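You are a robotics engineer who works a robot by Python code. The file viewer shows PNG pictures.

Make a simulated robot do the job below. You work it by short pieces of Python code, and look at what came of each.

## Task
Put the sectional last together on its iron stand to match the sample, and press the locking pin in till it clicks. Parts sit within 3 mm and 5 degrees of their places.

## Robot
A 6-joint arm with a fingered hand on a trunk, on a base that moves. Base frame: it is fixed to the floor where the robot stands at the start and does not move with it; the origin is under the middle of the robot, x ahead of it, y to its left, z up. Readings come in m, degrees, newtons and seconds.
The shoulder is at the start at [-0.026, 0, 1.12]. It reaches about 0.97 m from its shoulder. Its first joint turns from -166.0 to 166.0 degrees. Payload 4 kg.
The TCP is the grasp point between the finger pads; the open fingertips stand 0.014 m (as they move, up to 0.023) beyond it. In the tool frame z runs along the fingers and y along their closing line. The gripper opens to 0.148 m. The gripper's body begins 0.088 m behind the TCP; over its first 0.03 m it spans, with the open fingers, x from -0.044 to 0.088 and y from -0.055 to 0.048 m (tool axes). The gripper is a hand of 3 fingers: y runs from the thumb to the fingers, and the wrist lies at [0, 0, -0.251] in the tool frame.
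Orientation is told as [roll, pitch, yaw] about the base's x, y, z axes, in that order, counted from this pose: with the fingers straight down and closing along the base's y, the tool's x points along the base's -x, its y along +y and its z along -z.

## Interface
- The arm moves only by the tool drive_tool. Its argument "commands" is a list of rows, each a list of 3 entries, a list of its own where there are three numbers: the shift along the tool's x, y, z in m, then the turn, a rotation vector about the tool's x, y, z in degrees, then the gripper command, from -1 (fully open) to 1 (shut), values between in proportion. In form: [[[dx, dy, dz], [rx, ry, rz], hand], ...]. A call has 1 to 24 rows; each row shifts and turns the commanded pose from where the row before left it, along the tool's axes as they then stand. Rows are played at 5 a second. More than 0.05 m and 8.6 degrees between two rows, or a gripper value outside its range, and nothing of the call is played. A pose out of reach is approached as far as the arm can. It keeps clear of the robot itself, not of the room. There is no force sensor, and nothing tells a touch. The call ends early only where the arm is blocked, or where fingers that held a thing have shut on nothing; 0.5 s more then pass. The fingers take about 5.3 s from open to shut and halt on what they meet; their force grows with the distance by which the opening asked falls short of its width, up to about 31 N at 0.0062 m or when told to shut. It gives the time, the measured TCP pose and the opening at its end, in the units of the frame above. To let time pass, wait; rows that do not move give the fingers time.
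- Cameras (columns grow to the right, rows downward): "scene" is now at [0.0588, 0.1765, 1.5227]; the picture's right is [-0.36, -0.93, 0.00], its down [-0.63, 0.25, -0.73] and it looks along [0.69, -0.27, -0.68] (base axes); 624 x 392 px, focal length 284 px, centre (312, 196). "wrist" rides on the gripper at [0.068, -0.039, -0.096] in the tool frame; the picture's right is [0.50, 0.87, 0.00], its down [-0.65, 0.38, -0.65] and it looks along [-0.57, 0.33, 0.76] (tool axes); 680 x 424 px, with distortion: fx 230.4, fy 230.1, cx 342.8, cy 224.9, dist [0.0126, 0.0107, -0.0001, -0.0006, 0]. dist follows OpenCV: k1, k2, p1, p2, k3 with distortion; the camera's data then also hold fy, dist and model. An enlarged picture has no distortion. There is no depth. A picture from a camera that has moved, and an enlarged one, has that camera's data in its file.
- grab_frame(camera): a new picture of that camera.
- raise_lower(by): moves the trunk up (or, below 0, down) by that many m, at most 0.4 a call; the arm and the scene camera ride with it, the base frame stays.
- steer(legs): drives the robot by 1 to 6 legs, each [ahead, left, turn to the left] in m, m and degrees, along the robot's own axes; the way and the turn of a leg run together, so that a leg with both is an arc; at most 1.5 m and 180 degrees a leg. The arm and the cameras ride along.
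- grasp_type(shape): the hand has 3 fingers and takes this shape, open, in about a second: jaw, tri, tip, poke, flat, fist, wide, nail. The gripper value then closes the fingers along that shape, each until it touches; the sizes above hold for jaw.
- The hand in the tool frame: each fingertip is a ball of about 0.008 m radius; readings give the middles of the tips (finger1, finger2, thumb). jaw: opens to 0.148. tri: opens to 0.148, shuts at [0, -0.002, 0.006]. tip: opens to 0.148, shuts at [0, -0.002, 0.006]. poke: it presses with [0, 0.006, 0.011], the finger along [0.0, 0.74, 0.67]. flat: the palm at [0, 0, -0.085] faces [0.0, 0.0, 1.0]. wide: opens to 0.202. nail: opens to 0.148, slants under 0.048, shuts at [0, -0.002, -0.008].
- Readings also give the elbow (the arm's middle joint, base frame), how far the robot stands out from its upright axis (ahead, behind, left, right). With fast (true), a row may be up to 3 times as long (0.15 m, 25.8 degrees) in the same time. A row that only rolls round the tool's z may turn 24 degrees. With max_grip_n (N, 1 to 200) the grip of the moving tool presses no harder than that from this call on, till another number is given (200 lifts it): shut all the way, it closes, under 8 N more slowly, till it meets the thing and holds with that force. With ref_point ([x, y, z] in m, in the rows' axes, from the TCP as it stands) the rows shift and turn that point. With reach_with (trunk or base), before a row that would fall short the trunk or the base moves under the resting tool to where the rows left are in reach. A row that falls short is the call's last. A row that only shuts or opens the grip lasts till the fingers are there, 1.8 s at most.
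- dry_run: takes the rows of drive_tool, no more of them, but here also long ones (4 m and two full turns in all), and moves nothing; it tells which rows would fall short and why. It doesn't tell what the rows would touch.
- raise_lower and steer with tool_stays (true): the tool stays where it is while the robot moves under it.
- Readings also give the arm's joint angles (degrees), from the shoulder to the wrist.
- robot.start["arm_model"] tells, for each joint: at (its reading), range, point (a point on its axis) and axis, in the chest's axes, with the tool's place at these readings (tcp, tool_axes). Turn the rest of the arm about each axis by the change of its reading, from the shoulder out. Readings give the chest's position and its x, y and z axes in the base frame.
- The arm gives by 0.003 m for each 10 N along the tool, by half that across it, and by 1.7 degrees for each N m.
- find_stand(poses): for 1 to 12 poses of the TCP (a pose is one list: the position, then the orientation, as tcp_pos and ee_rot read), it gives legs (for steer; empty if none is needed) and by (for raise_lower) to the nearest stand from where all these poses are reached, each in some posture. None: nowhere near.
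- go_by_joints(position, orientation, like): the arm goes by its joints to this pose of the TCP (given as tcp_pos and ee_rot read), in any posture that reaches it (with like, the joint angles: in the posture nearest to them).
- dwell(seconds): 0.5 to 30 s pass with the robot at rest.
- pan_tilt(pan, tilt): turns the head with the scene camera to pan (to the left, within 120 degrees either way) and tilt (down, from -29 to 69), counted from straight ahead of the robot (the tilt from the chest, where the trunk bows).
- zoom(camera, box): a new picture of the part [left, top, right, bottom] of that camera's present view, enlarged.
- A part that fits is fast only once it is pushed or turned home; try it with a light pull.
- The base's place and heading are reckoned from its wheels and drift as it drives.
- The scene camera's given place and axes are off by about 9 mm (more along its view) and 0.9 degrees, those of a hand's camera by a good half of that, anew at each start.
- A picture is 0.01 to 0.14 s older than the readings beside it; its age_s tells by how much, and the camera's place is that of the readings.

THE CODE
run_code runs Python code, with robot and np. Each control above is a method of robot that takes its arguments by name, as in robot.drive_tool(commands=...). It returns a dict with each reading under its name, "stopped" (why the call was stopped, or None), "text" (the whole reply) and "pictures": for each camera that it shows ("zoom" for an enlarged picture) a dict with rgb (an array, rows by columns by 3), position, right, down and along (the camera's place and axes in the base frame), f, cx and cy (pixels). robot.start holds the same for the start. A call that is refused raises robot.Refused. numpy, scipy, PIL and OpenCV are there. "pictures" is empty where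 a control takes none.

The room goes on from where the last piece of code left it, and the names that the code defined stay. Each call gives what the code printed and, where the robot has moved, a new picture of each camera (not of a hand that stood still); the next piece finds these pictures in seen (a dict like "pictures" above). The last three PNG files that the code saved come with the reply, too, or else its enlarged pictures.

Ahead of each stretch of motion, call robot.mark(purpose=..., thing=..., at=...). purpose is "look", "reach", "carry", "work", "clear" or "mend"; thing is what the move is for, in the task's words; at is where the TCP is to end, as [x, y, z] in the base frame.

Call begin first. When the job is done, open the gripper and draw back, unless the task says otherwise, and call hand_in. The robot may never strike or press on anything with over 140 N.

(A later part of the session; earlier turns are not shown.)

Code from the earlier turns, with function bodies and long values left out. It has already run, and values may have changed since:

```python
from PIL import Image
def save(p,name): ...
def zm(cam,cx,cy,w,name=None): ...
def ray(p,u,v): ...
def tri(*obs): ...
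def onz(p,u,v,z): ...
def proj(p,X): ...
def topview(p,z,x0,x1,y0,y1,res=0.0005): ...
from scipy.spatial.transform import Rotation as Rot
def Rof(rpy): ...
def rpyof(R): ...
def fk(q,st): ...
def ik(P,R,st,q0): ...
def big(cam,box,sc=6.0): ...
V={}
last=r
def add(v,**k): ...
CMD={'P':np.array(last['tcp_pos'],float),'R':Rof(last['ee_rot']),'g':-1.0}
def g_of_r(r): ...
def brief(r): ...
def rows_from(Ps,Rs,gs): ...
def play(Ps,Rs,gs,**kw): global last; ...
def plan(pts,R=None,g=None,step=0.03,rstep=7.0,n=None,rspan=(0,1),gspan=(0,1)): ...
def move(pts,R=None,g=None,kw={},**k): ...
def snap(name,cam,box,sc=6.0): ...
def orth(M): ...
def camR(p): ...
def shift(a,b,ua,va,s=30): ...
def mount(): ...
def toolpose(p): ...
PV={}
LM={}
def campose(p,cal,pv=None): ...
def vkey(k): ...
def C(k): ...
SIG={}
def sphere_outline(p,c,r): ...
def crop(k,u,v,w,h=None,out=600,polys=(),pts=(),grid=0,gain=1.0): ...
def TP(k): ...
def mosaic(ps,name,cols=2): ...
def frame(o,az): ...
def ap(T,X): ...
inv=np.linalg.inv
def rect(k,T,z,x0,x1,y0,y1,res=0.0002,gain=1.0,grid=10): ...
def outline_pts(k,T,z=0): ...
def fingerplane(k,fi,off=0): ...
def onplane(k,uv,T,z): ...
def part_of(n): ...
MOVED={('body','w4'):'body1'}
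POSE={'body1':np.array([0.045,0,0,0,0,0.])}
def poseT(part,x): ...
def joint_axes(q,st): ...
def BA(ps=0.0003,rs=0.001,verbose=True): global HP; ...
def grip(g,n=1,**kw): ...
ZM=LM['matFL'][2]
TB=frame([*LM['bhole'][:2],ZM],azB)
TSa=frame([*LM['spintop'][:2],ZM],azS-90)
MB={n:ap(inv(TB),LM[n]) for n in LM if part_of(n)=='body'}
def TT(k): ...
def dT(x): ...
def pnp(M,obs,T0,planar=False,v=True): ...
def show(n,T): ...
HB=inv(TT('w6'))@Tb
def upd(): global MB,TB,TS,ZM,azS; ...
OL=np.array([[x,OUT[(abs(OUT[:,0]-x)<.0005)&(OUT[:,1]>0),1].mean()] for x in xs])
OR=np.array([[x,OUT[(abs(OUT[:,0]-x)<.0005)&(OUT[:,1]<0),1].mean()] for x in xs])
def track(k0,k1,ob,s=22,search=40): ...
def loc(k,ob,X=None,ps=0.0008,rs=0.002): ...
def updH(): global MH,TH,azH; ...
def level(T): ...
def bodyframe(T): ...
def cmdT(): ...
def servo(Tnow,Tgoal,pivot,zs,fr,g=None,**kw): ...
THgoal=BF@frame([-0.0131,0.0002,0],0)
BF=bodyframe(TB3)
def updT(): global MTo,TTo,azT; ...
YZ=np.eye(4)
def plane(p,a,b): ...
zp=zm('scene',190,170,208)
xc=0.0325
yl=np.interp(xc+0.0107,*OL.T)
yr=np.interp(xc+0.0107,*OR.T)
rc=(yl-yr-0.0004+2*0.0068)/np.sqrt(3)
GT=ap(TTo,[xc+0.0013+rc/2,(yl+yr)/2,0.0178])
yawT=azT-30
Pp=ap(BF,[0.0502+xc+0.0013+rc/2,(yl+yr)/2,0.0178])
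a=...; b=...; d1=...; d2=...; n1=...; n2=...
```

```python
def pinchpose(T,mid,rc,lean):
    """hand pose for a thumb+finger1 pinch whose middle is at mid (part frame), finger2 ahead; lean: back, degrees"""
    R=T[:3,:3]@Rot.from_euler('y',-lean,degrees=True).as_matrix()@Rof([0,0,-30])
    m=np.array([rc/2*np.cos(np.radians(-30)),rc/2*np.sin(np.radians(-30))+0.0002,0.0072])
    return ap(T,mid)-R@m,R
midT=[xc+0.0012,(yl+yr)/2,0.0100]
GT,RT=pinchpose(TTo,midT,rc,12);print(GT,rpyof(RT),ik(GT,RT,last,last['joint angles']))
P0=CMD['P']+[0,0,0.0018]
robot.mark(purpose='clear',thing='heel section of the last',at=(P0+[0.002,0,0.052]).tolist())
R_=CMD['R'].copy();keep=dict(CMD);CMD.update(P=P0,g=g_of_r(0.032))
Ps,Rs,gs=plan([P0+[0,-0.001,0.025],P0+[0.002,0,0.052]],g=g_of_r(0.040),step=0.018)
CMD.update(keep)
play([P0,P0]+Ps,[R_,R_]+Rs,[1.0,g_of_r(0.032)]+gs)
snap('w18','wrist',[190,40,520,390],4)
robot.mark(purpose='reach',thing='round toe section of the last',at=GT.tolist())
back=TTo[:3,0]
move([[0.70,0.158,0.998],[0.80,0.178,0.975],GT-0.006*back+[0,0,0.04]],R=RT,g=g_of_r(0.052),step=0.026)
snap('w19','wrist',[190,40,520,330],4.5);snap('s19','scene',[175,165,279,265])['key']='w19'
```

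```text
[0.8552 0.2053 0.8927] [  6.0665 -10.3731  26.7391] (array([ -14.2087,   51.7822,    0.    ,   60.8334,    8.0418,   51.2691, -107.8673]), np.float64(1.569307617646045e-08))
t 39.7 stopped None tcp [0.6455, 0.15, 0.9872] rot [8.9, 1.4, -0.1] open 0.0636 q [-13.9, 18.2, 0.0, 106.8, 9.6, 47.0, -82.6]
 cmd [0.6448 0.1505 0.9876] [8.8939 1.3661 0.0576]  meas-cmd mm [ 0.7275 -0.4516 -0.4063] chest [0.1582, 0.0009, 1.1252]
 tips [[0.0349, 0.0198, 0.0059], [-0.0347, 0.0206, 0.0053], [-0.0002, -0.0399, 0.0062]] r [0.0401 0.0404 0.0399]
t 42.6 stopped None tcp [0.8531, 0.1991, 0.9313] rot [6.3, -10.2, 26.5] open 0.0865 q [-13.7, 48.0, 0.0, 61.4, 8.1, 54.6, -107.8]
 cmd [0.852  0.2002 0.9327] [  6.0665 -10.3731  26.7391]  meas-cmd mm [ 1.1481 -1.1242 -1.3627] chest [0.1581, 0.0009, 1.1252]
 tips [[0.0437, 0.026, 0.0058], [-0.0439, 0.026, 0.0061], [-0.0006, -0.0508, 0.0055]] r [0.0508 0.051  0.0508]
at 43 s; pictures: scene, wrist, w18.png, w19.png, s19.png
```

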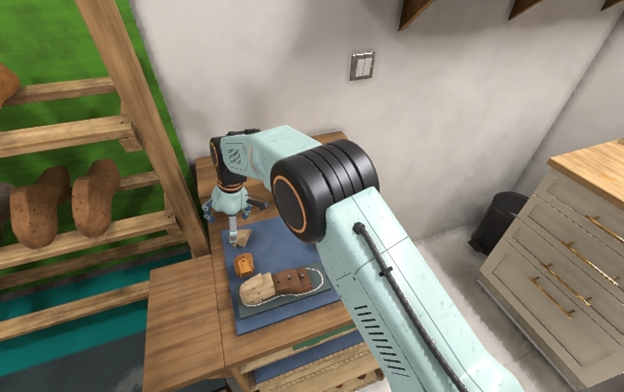

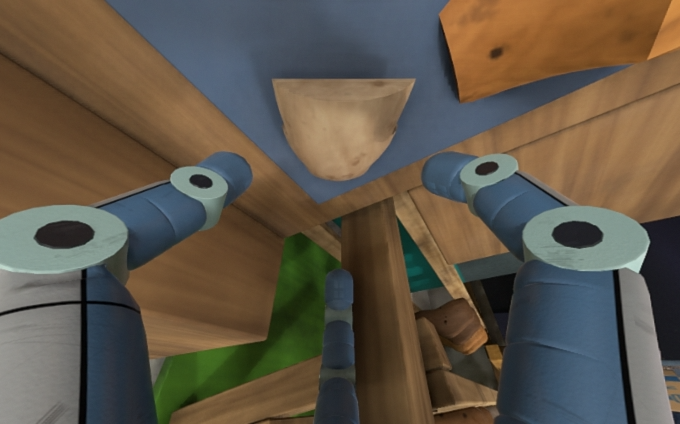

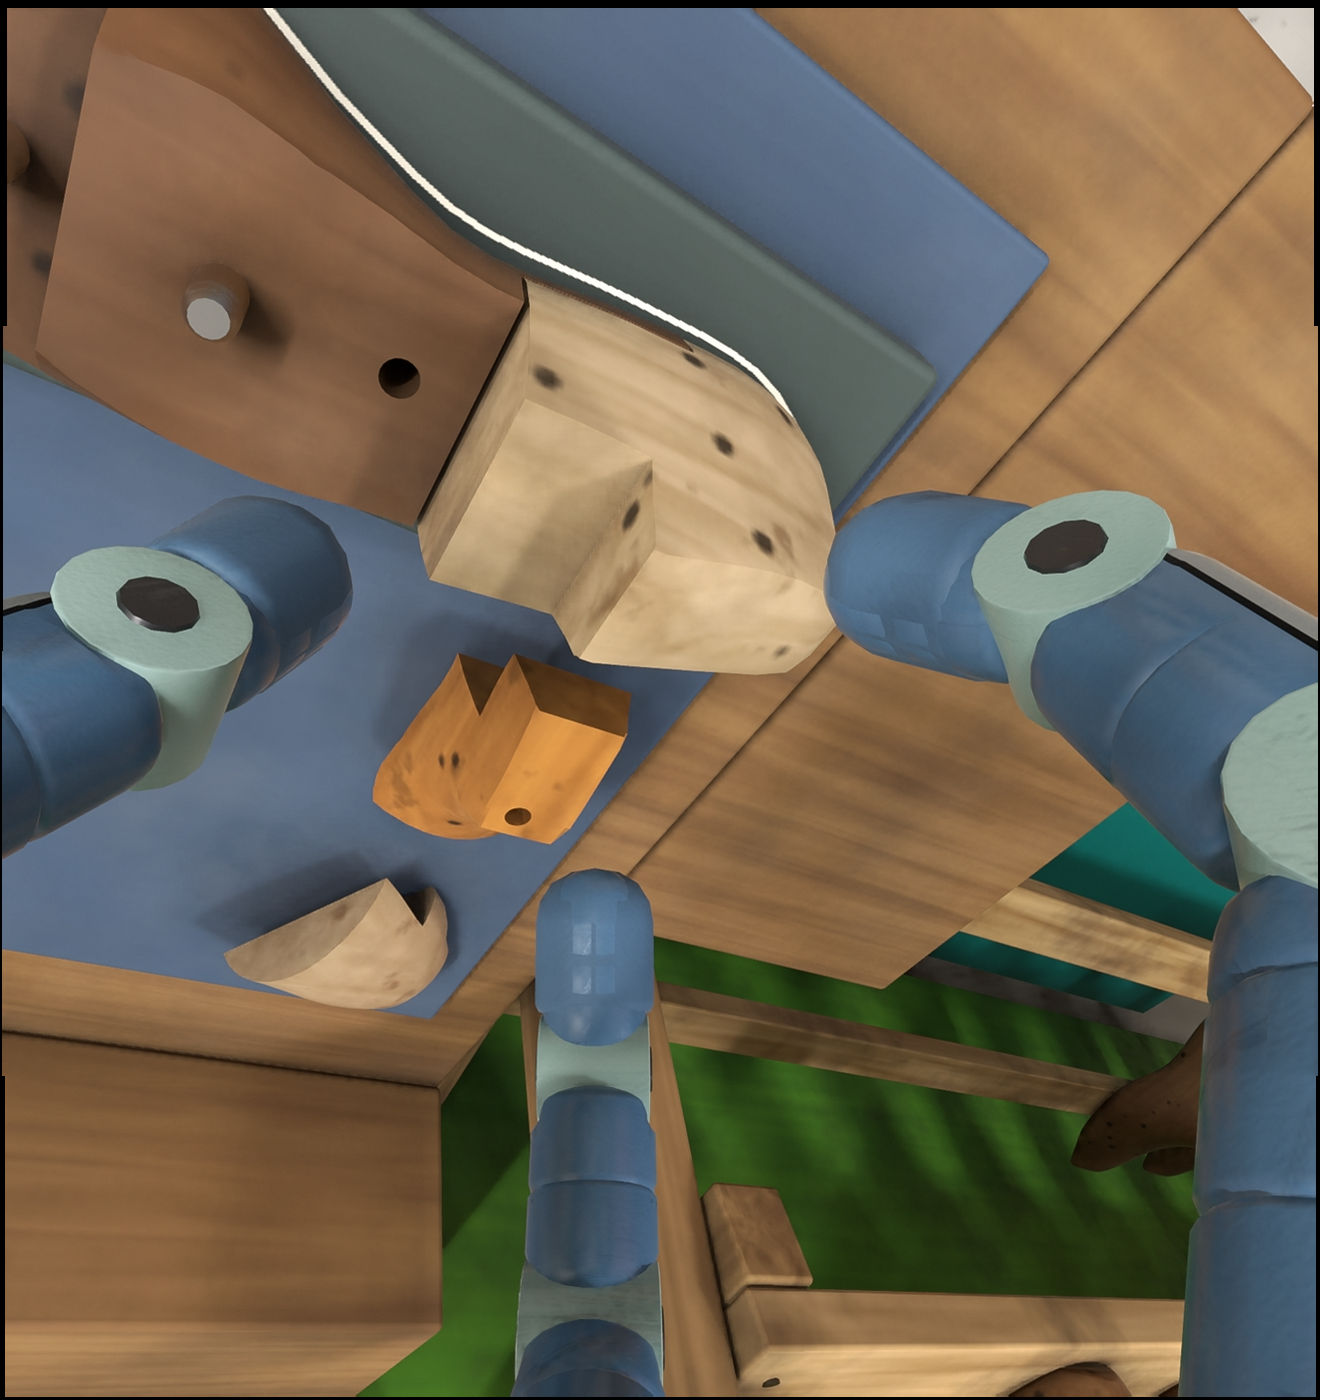

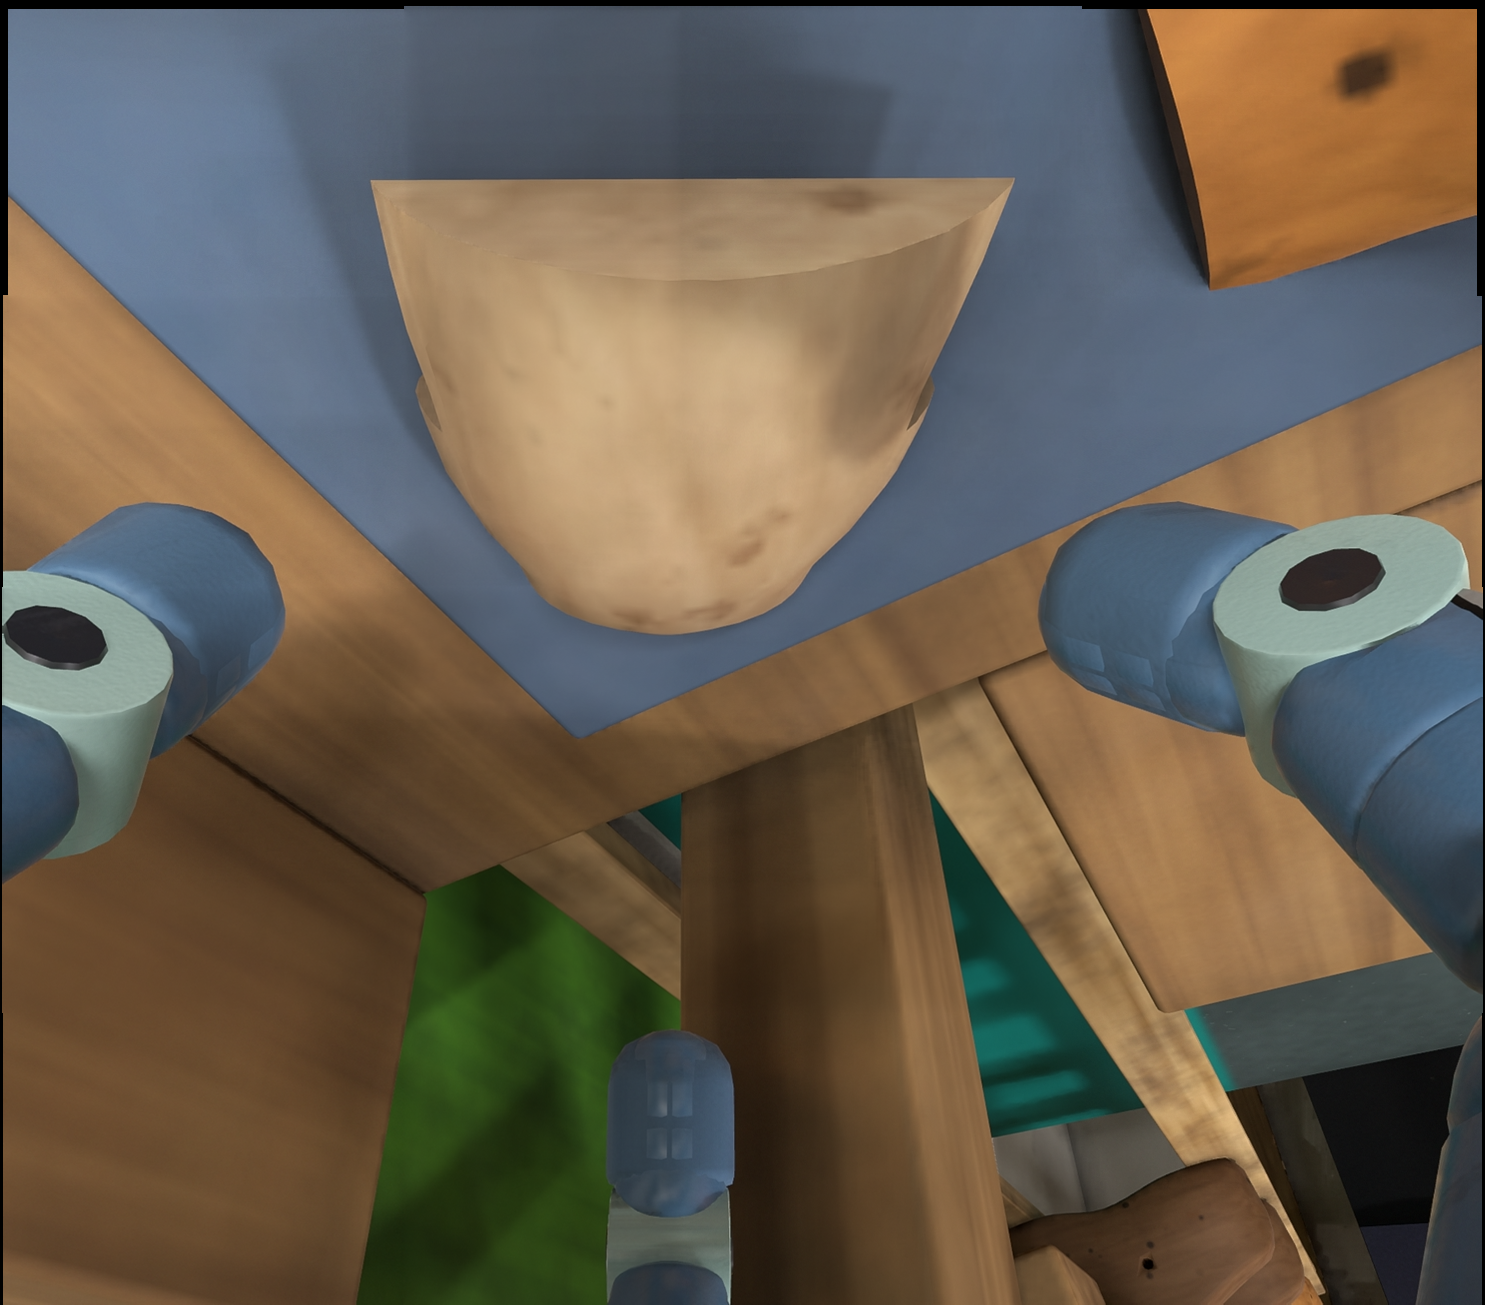

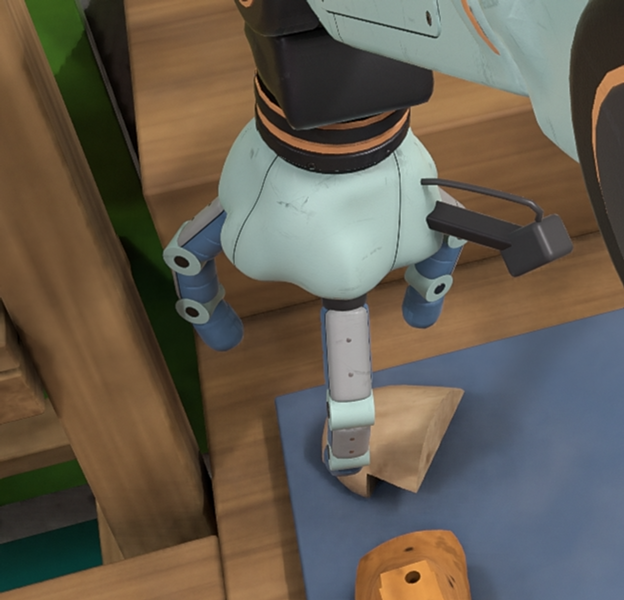

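```python
add('w19',t_L=(1015,178),t_R=(371,180),t_inL=(907,432),t_inR=(442,431),tk2=(746,549),ik3=(1365,74),matBL=(581,739),tk1=(843,201))
add('s1',tk2=(117.5,305));add('w3',ik3=(927,1182));add('w10',ik3=(846,1098))
add('w18',t_L=(387,878),t_R=(223,955),t_inL=(423,926),ik1=(443,760),ik2=(455.5,760),ik3=(455,822),ihole=(518,816.5),i_topL=(626,736),i_topR=(537,709),i_ovR=(515,654),i_botR=(459,653),i_inR=(480,716),i_ovL=(631,694),
 mpeg=(208.5,318),bhole=(399.5,378),b_fstepL=(37,350),b_stepR=(525,302),matFL=(1047,259))
add('w10',i_ovL=(1085,992));add('w7',i_ovL=(1096,1147));add('s1',i_ovL=(156,557))
MOVED[('body','w18')]='body3';SIG['tk2']=2;SIG['ik3']=1.5
BA(ps=0.0005,verbose=False);upd();updH();updT();TB3=poseT('body',POSE['body3'])@TB;XB={n:ap(TB3,MB[n]) for n in MB};BF=bodyframe(TB3)
print(azT,TTo[:3,3],PV[vkey('w19')]*1000,{n:np.round(v*1000,1).tolist() for n,v in MTo.items()})
Th=pnp(MH,{'w18':dict(h_botR=(527,279),h_ledR=(526,398),h_ledL=(430,579),h_inR=(652,460),h_inL=(552,614),h_topR=(655,549),h_topL=(577,657),hk4=(547,377.5),hk5=(723,444),hk6=(763.5,541.5),hk7=(694,359.5),hk9=(781,651),hk3=(631,515))},THgoal);show('heel in body',inv(BF)@Th)
snap('w19i','wrist',[430,0,680,130],4)['key']='w19'
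GT,RT=pinchpose(TTo,midT,rc,12)
bias=TT('w19')[:3,3]-CMD['P'];print('bias',bias*1000)
G_=GT-bias*[0.6,0.6,0.4]
move([G_+[0,0,0.018]-0.0005*back,G_],R=RT,step=0.011)
snap('w20','wrist',[190,40,520,330],4.5);
```

```text
57.02423616926319 [0.8234 0.1614 0.871 ] [ 0.4887  0.2529 -0.3008 -0.2189 -0.2901  0.3508] {'t_L': [0.0, 30.9, 16.7], 't_R': [0.0, -31.7, 17.0], 't_inL': [27.0, 24.9, 16.6], 'tk1': [0.2, 14.0, 21.3], 'tk2': [37.5, 6.1, 25.2]}
pnp rms 0.76 max 2.6
heel in body [-13.63   0.34   0.16] mm [-0.06  0.38 -0.17] deg
bias [ 0.6009 -1.0383 -0.0266]
t 43.8 stopped None tcp [0.8559, 0.2045, 0.8926] rot [6.3, -10.2, 26.5] open 0.0866 q [-14.0, 51.8, 0.0, 60.6, 8.4, 51.6, -108.0]
 cmd [0.8546 0.2054 0.8926] [  6.0665 -10.3731  26.4731]  meas-cmd mm [ 1.2769 -0.8998  0.0102] chest [0.1581, 0.0008, 1.1252]
 tips [[0.0437, 0.026, 0.0058], [-0.0439, 0.026, 0.0061], [-0.0006, -0.0508, 0.0055]] r [0.0508 0.051  0.0508]
at 44 s; pictures: scene, wrist, w19i.png, w20.png
```

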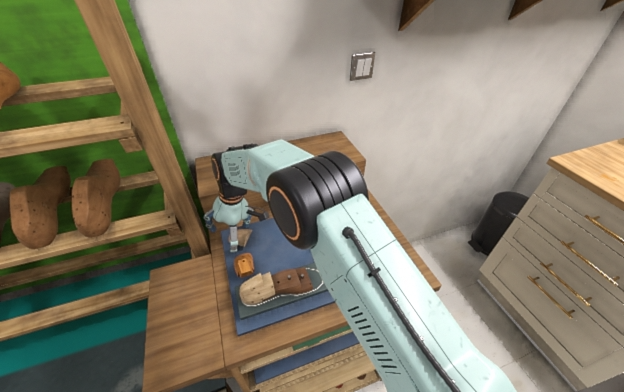

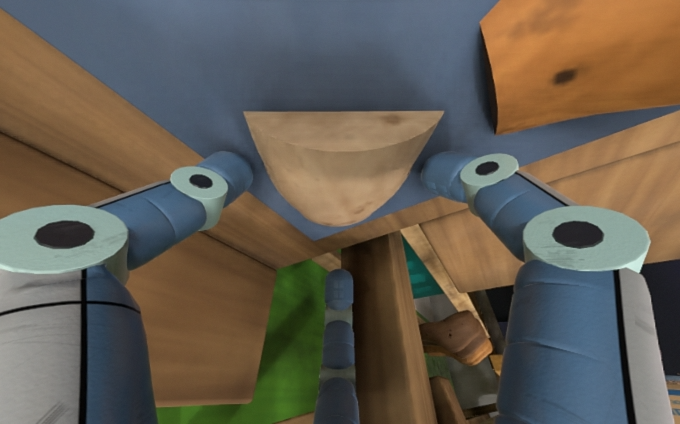

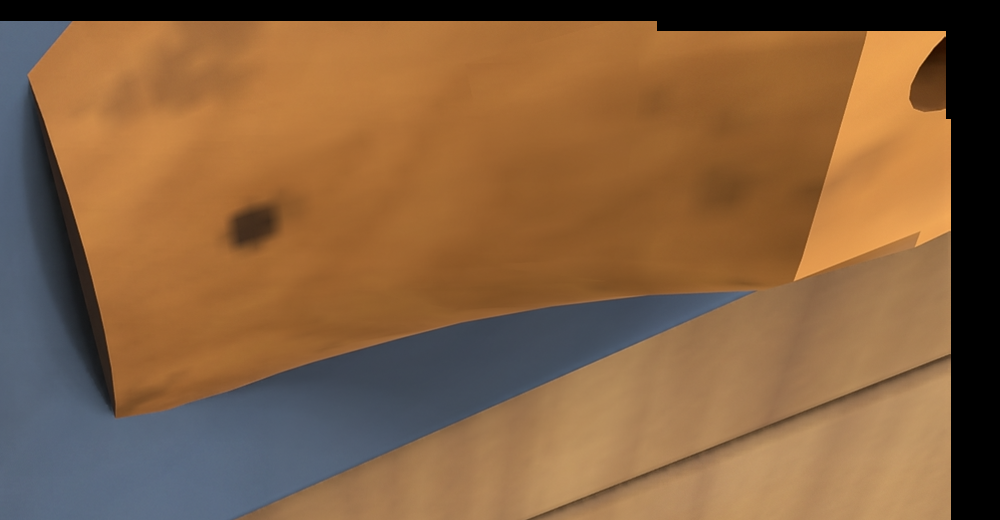

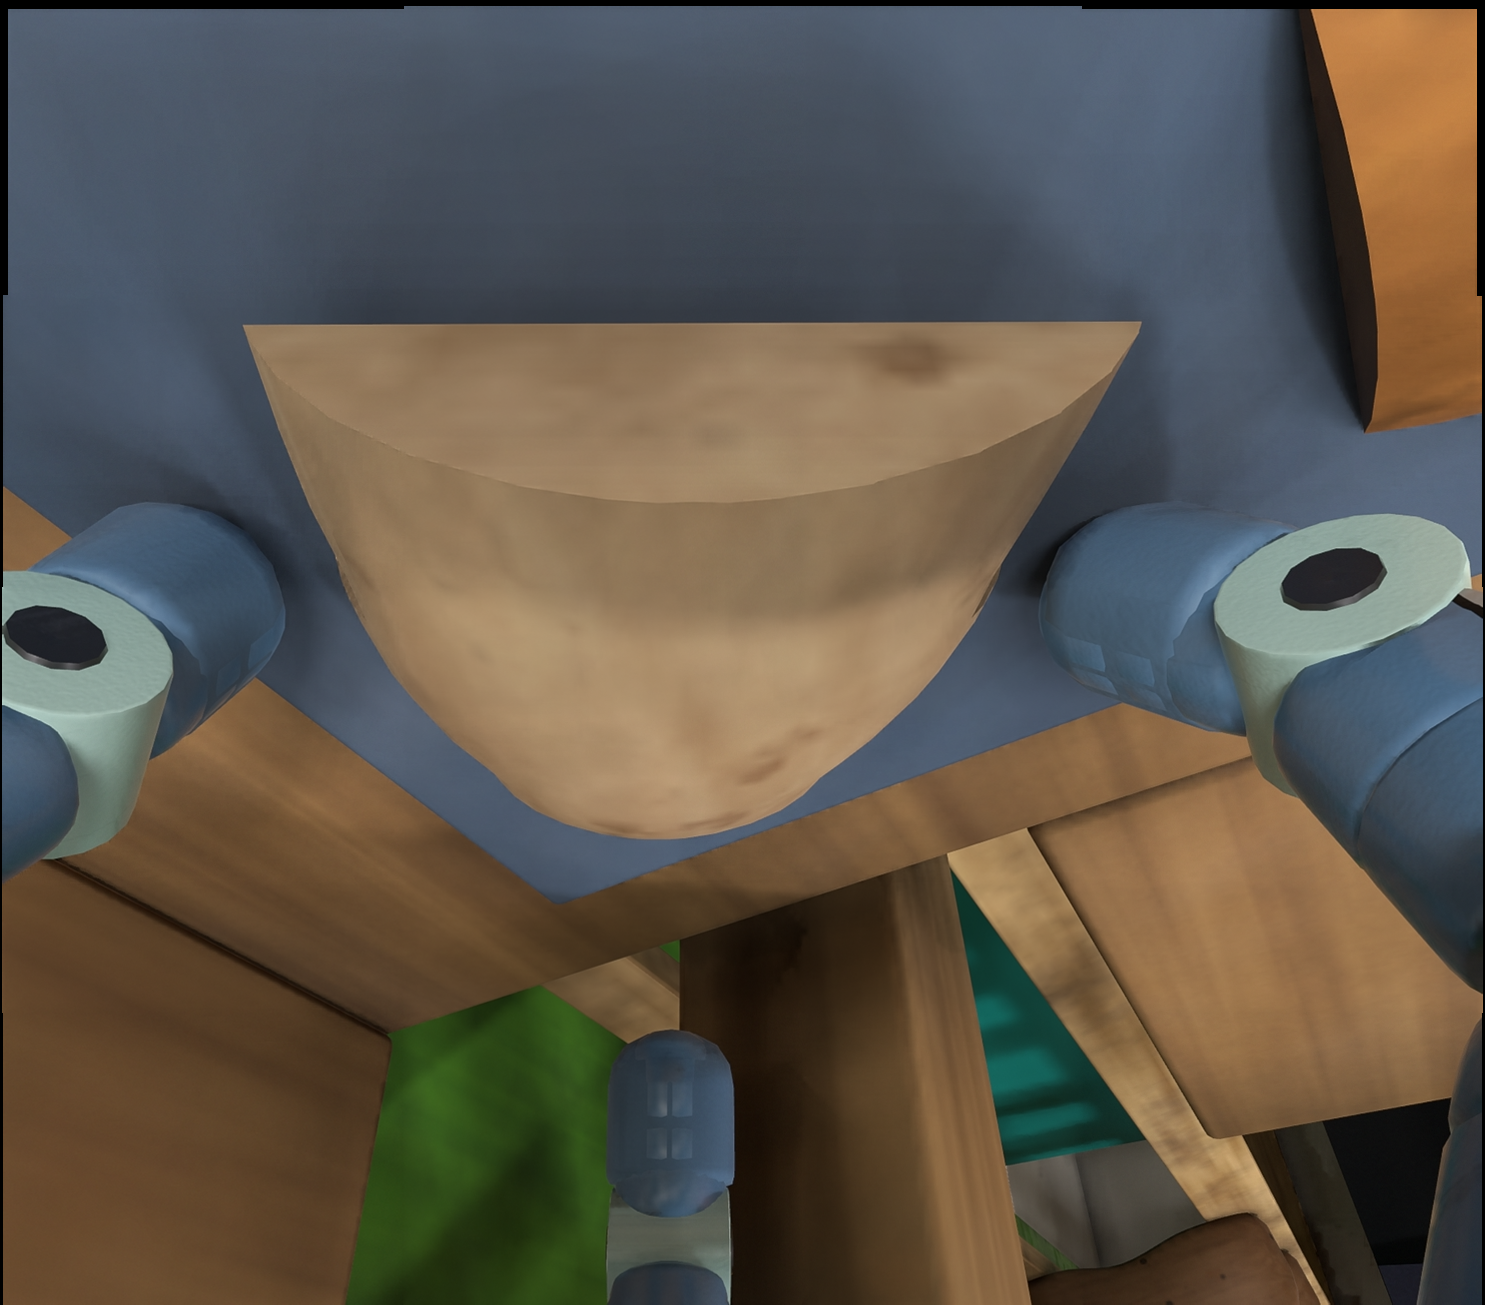

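```python
ob20=dict(t_L=(1142,321),t_R=(243,325),tk1=(907,358),tk2=(762,771))
add('w20',**ob20,matBL=(556,905))
snap('w20i','wrist',[430,0,680,150],4)['key']='w20'
grip(g_of_r(0.0395),max_grip_n=12)
snap('w21','wrist',[190,40,520,330],4.5);snap('s21','scene',[185,175,289,265])['key']='w21'
print(track('w20','w21',ob20))
```

```text
t 44.9 stopped None tcp [0.8572, 0.2037, 0.8932] rot [6.3, -10.3, 26.5] open 0.0509 q [-14.0, 51.7, 0.0, 60.6, 8.3, 51.5, -108.0]
 cmd [0.8546 0.2054 0.8926] [  6.0665 -10.3731  26.4731]  meas-cmd mm [ 2.5769 -1.6998  0.6102] chest [0.1581, 0.0008, 1.1253]
 tips [[0.0239, 0.018, 0.0053], [-0.0211, 0.0114, 0.0028], [-0.0003, -0.0344, 0.0051]] r [0.0299 0.024  0.0344]
{'t_L': (1174.4, 321.3), 't_R': (244.0, 311.0), 'tk1': (934.4, 363.7), 'tk2': (770.5, 756.9)}
at 45 s; pictures: scene, wrist, w20i.png, w21.png, s21.png
```

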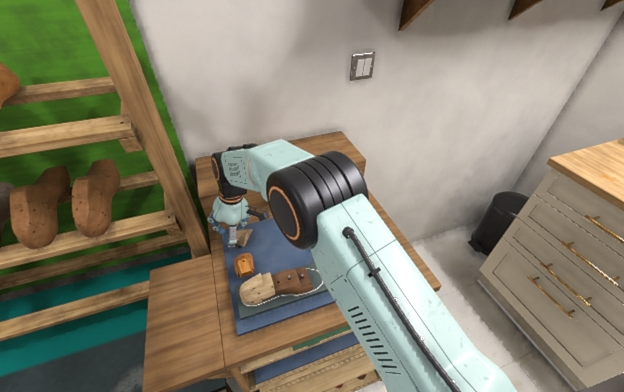

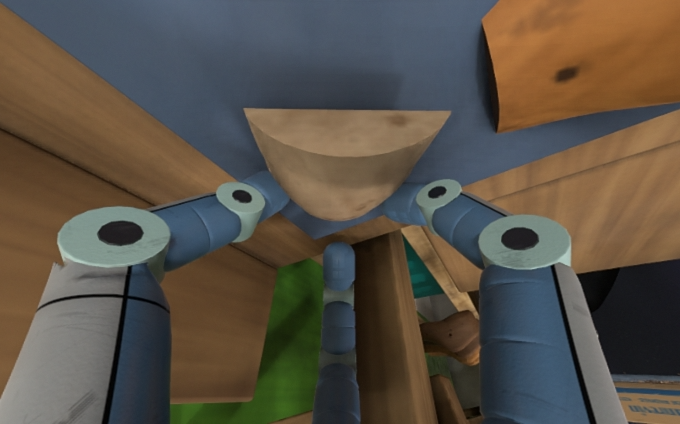

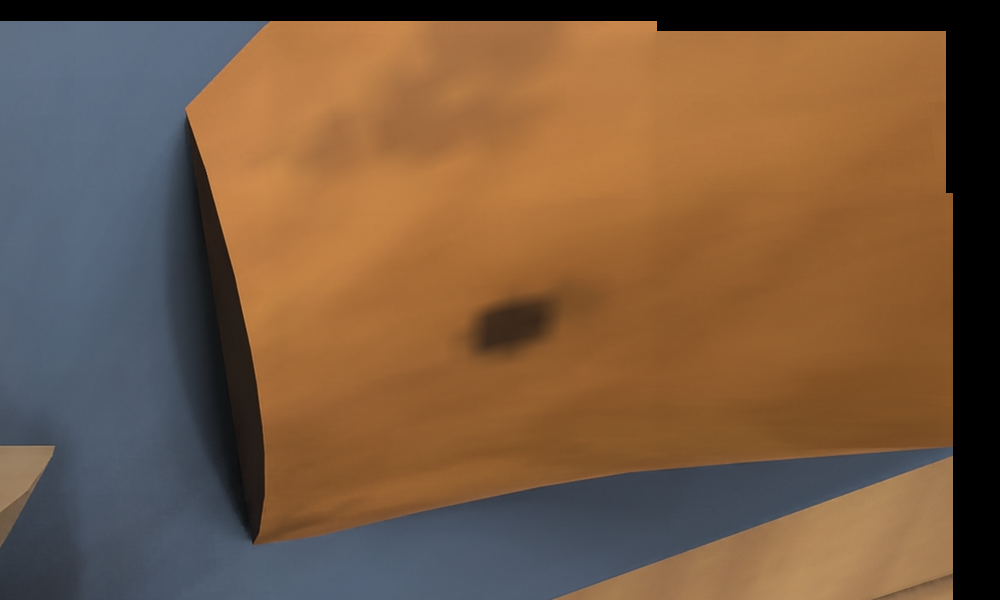

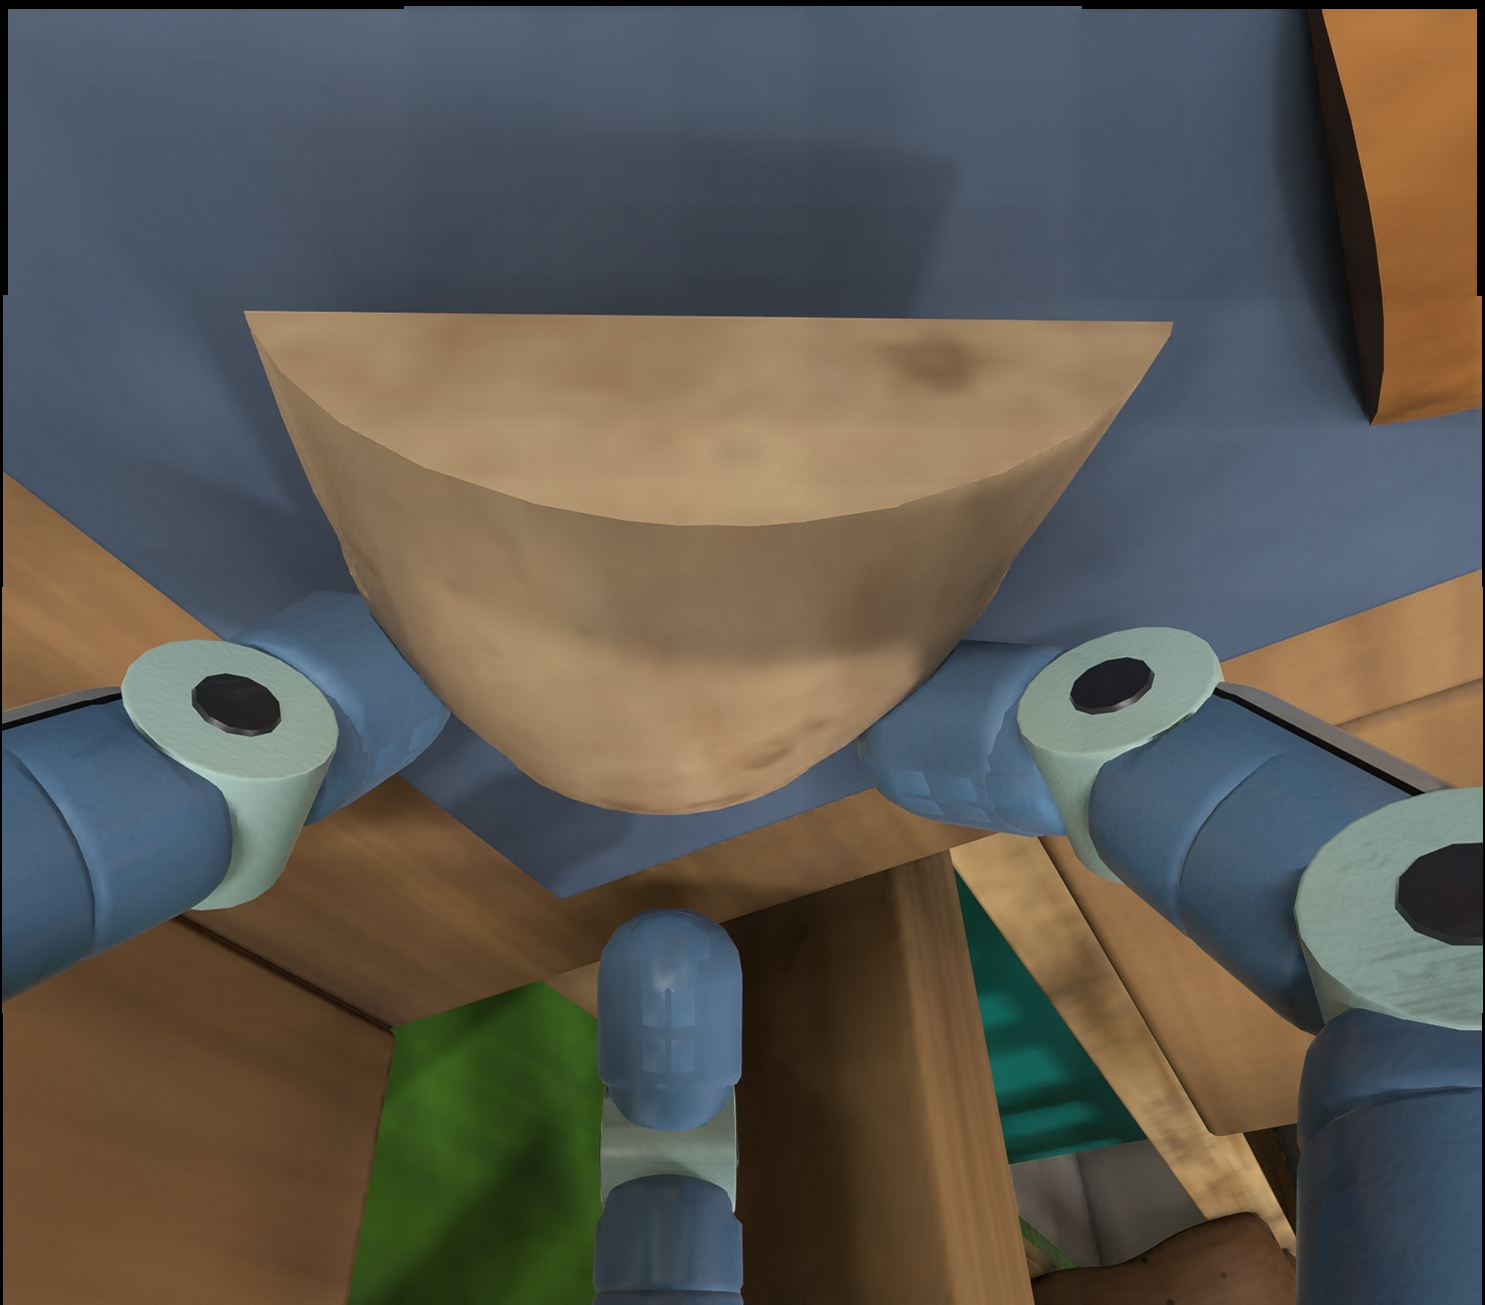

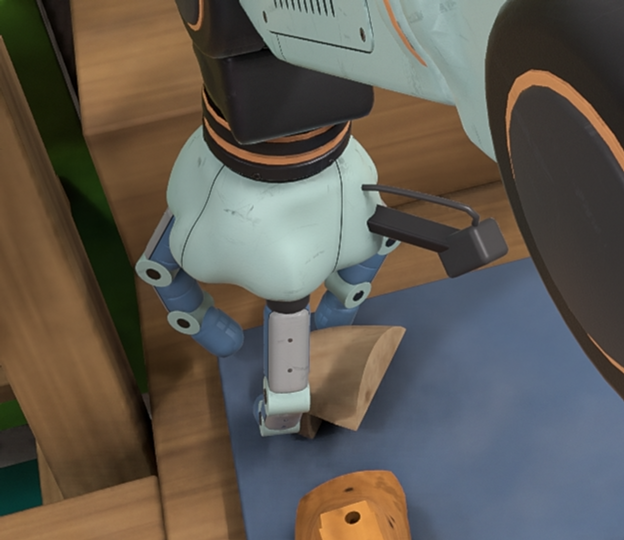

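```python
BA(ps=0.0005,verbose=False);upd();updH();updT();TB3=poseT('body',POSE['body3'])@TB;XB={n:ap(TB3,MB[n]) for n in MB};BF=bodyframe(TB3)
MTo['apex']=onplane('w20',(697,502),TTo@YZ,0)[[2,0,1]]
MTo['tk3']=onplane('w20',(713,430),TTo@YZ,0)[[2,0,1]]
print({n:np.round(v*1000,1).tolist() for n,v in MTo.items()})
ob21=dict(t_L=(1174,322),t_R=(244,311),tk1=(934.4,363.7),tk2=(770.5,757),apex=(713,526))
Tt=pnp(MTo,{'w21':ob21},TTo);show('toe moved',inv(TTo)@Tt)
print('tips in toe',ap(inv(Tt)@TT('w21'),np.array(last['fingertips'])+[0,0,0.0015])*1000)
print('tips over mat',ap(inv(TTo)@TT('w21'),np.array(last['fingertips'])+[0,0,0.0015])*1000)
print('tips in body (earlier)',ap(inv(HB),np.array(V['w6']['st']['fingertips'])+[0,0,0.0015])*1000)
pl=[sphere_outline(C('w21'),ap(TT('w21'),np.array(f)+[0,0,0.0015]),0.008) for f in last['fingertips']]
mosaic([crop('w21',680,720,900,600,out=900,polys=pl),crop('s21',300,370,240,160,out=900,gain=1.4)],'a.png',1)
```

```text
{'t_L': [0.0, 30.9, 16.5], 't_R': [0.0, -31.7, 16.8], 't_inL': [27.0, 24.9, 16.4], 'tk1': [0.2, 14.0, 21.1], 'tk2': [36.8, 6.0, 26.2], 'apex': [0.0, -0.3, 37.1], 'tk3': [0.0, 0.8, 29.8]}
pnp rms 1.29 max 3.1
toe moved [-2.41  1.1   2.58] mm [ 0.51  4.66 -0.5 ] deg
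tips in toe [[ 45.0214  23.1488  14.3866]
 [ 78.8126  -4.5255  27.3132]
 [ 40.7019 -34.4012  13.508 ]]
tips over mat [[ 43.8475  23.7214  13.4676]
 [ 78.3122  -4.3685  23.3648]
 [ 38.9268 -33.7779  12.4356]]
tips in body (earlier) [[ 21.9821 -33.6408  10.4833]
 [ 23.4691  36.2504  10.6554]
 [ 82.5269   0.9723  11.2275]]
at 45 s; pictures: a.png
```

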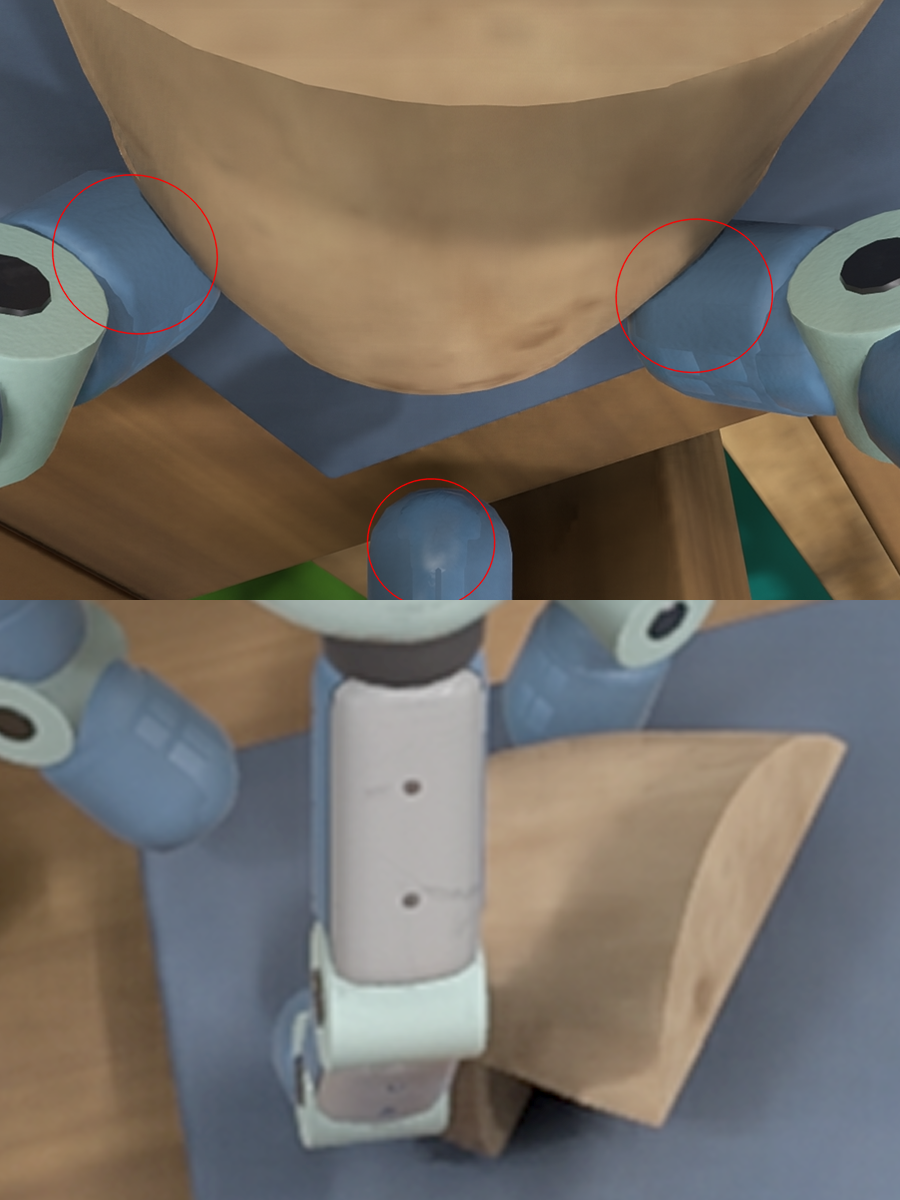

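```python
HT=inv(TT('w21'))@Tt
TTgoal=BF@frame([0.0504,0,0],0)
Tg=TTgoal@inv(HT);print(Tg[:3,3],rpyof(Tg[:3,:3]))
robot.mark(purpose='carry',thing='round toe section of the last',at=Tg[:3,3].tolist())
move([CMD['P']+[0,0,0.010]-0.001*back],n=4)
snap('w22','wrist',[190,40,520,330],4.5)
ob22=track('w21','w22',{k:v for k,v in ob21.items() if k!='apex'});print(ob22)
```

```text
[0.6361 0.0185 0.9093] [   8.1954  -14.7319 -121.4434]
t 46.2 stopped None tcp [0.8541, 0.203, 0.9015] rot [6.3, -10.3, 26.5] open 0.0636 q [-14.0, 50.8, 0.0, 61.1, 8.3, 52.0, -107.9]
 cmd [0.8541 0.2046 0.9026] [  6.0665 -10.3731  26.4731]  meas-cmd mm [ 0.0173 -1.5584 -1.0898] chest [0.158, 0.0008, 1.1252]
 tips [[0.0337, 0.0196, 0.0049], [-0.0344, 0.0185, 0.0054], [0.0, -0.039, 0.0053]] r [0.039  0.0391 0.039 ]
{}
at 46 s; pictures: scene, wrist, w22.png
```

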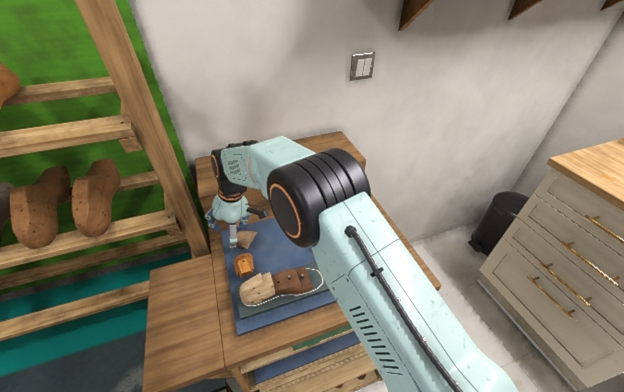

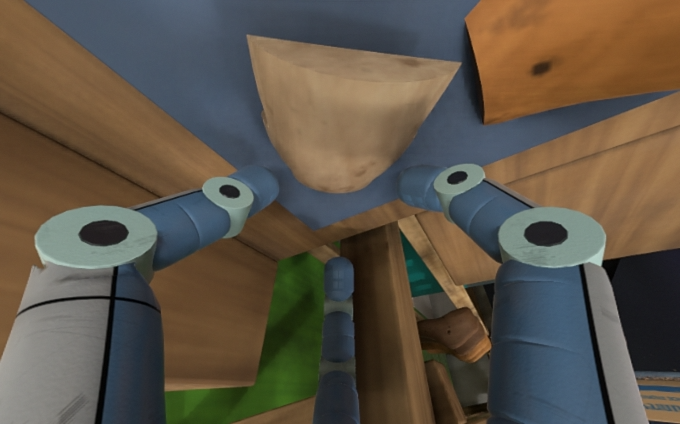

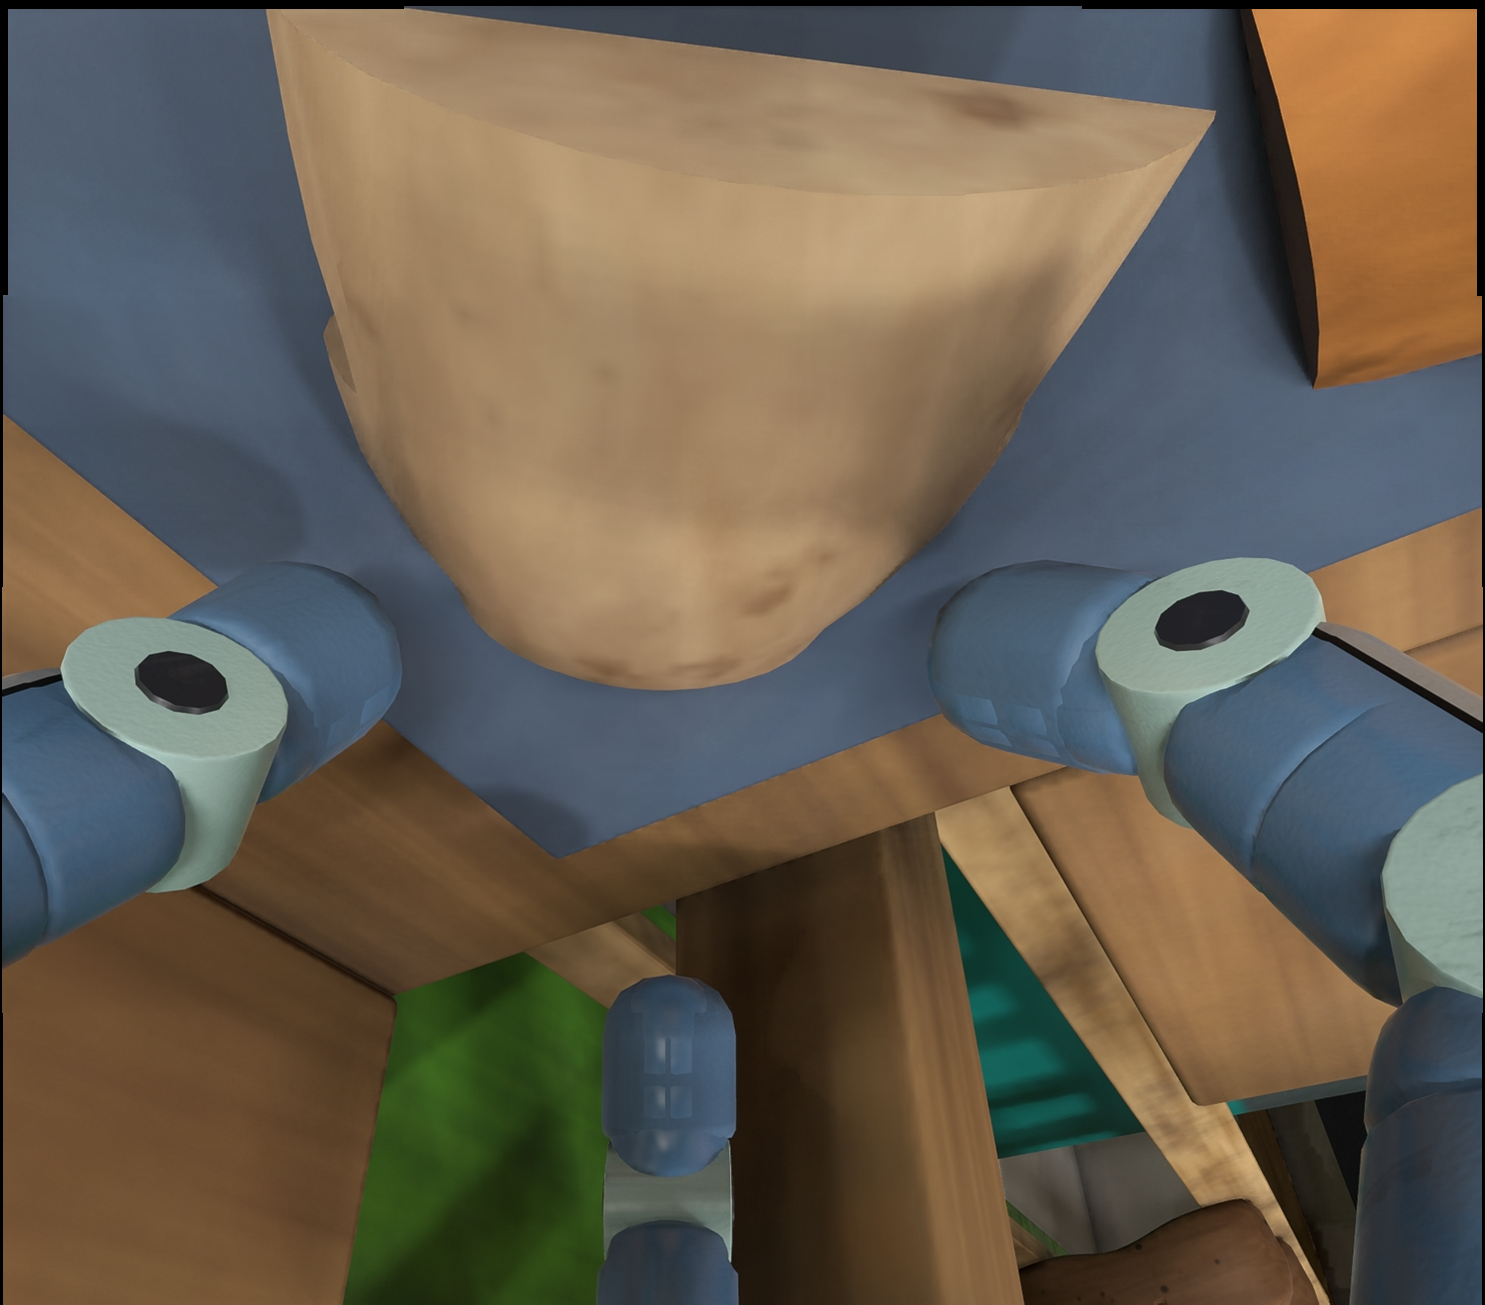

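```python
snap('w22b','wrist',[220,10,520,240],4.5)['key']='w22';snap('s22','scene',[195,205,299,295])['key']='w22'
add('w19i',i_frontR=(27,76),i_frontL=(117,417),i_tfL=(794,281));add('w20i',i_frontR=(185,109),i_frontL=(254,545),ik3=(512,325))
add('w3',i_frontR=(821,1146));add('w18',i_tfL=(551,845));add('w10',i_frontR=(753,1062));add('w3',i_tfL=(1108,1215))
BA(ps=0.0005,verbose=False);upd()
for n in LM:
    if part_of(n)=='inst': print(n,LM[n]-[0,0,ZM])
```

```text
ihole [0.7325 0.1884 0.0423]
i_topL [0.6989 0.1998 0.0419]
i_topR [0.699  0.1768 0.0413]
i_ovR [0.6989 0.1725 0.0248]
i_botR [0.7201 0.1684 0.0021]
ik1 [0.7421 0.1726 0.0197]
ik2 [0.7363 0.1739 0.0243]
i_inR [0.7194 0.173  0.0247]
ik3 [0.7678 0.1874 0.0156]
i_ovL [0.699  0.205  0.0242]
i_frontR [0.7818 0.1676 0.0014]
i_frontL [0.7813 0.2098 0.0014]
i_tfL [0.7391 0.2009 0.0424]
at 46 s; pictures: w22b.png, s22.png
```

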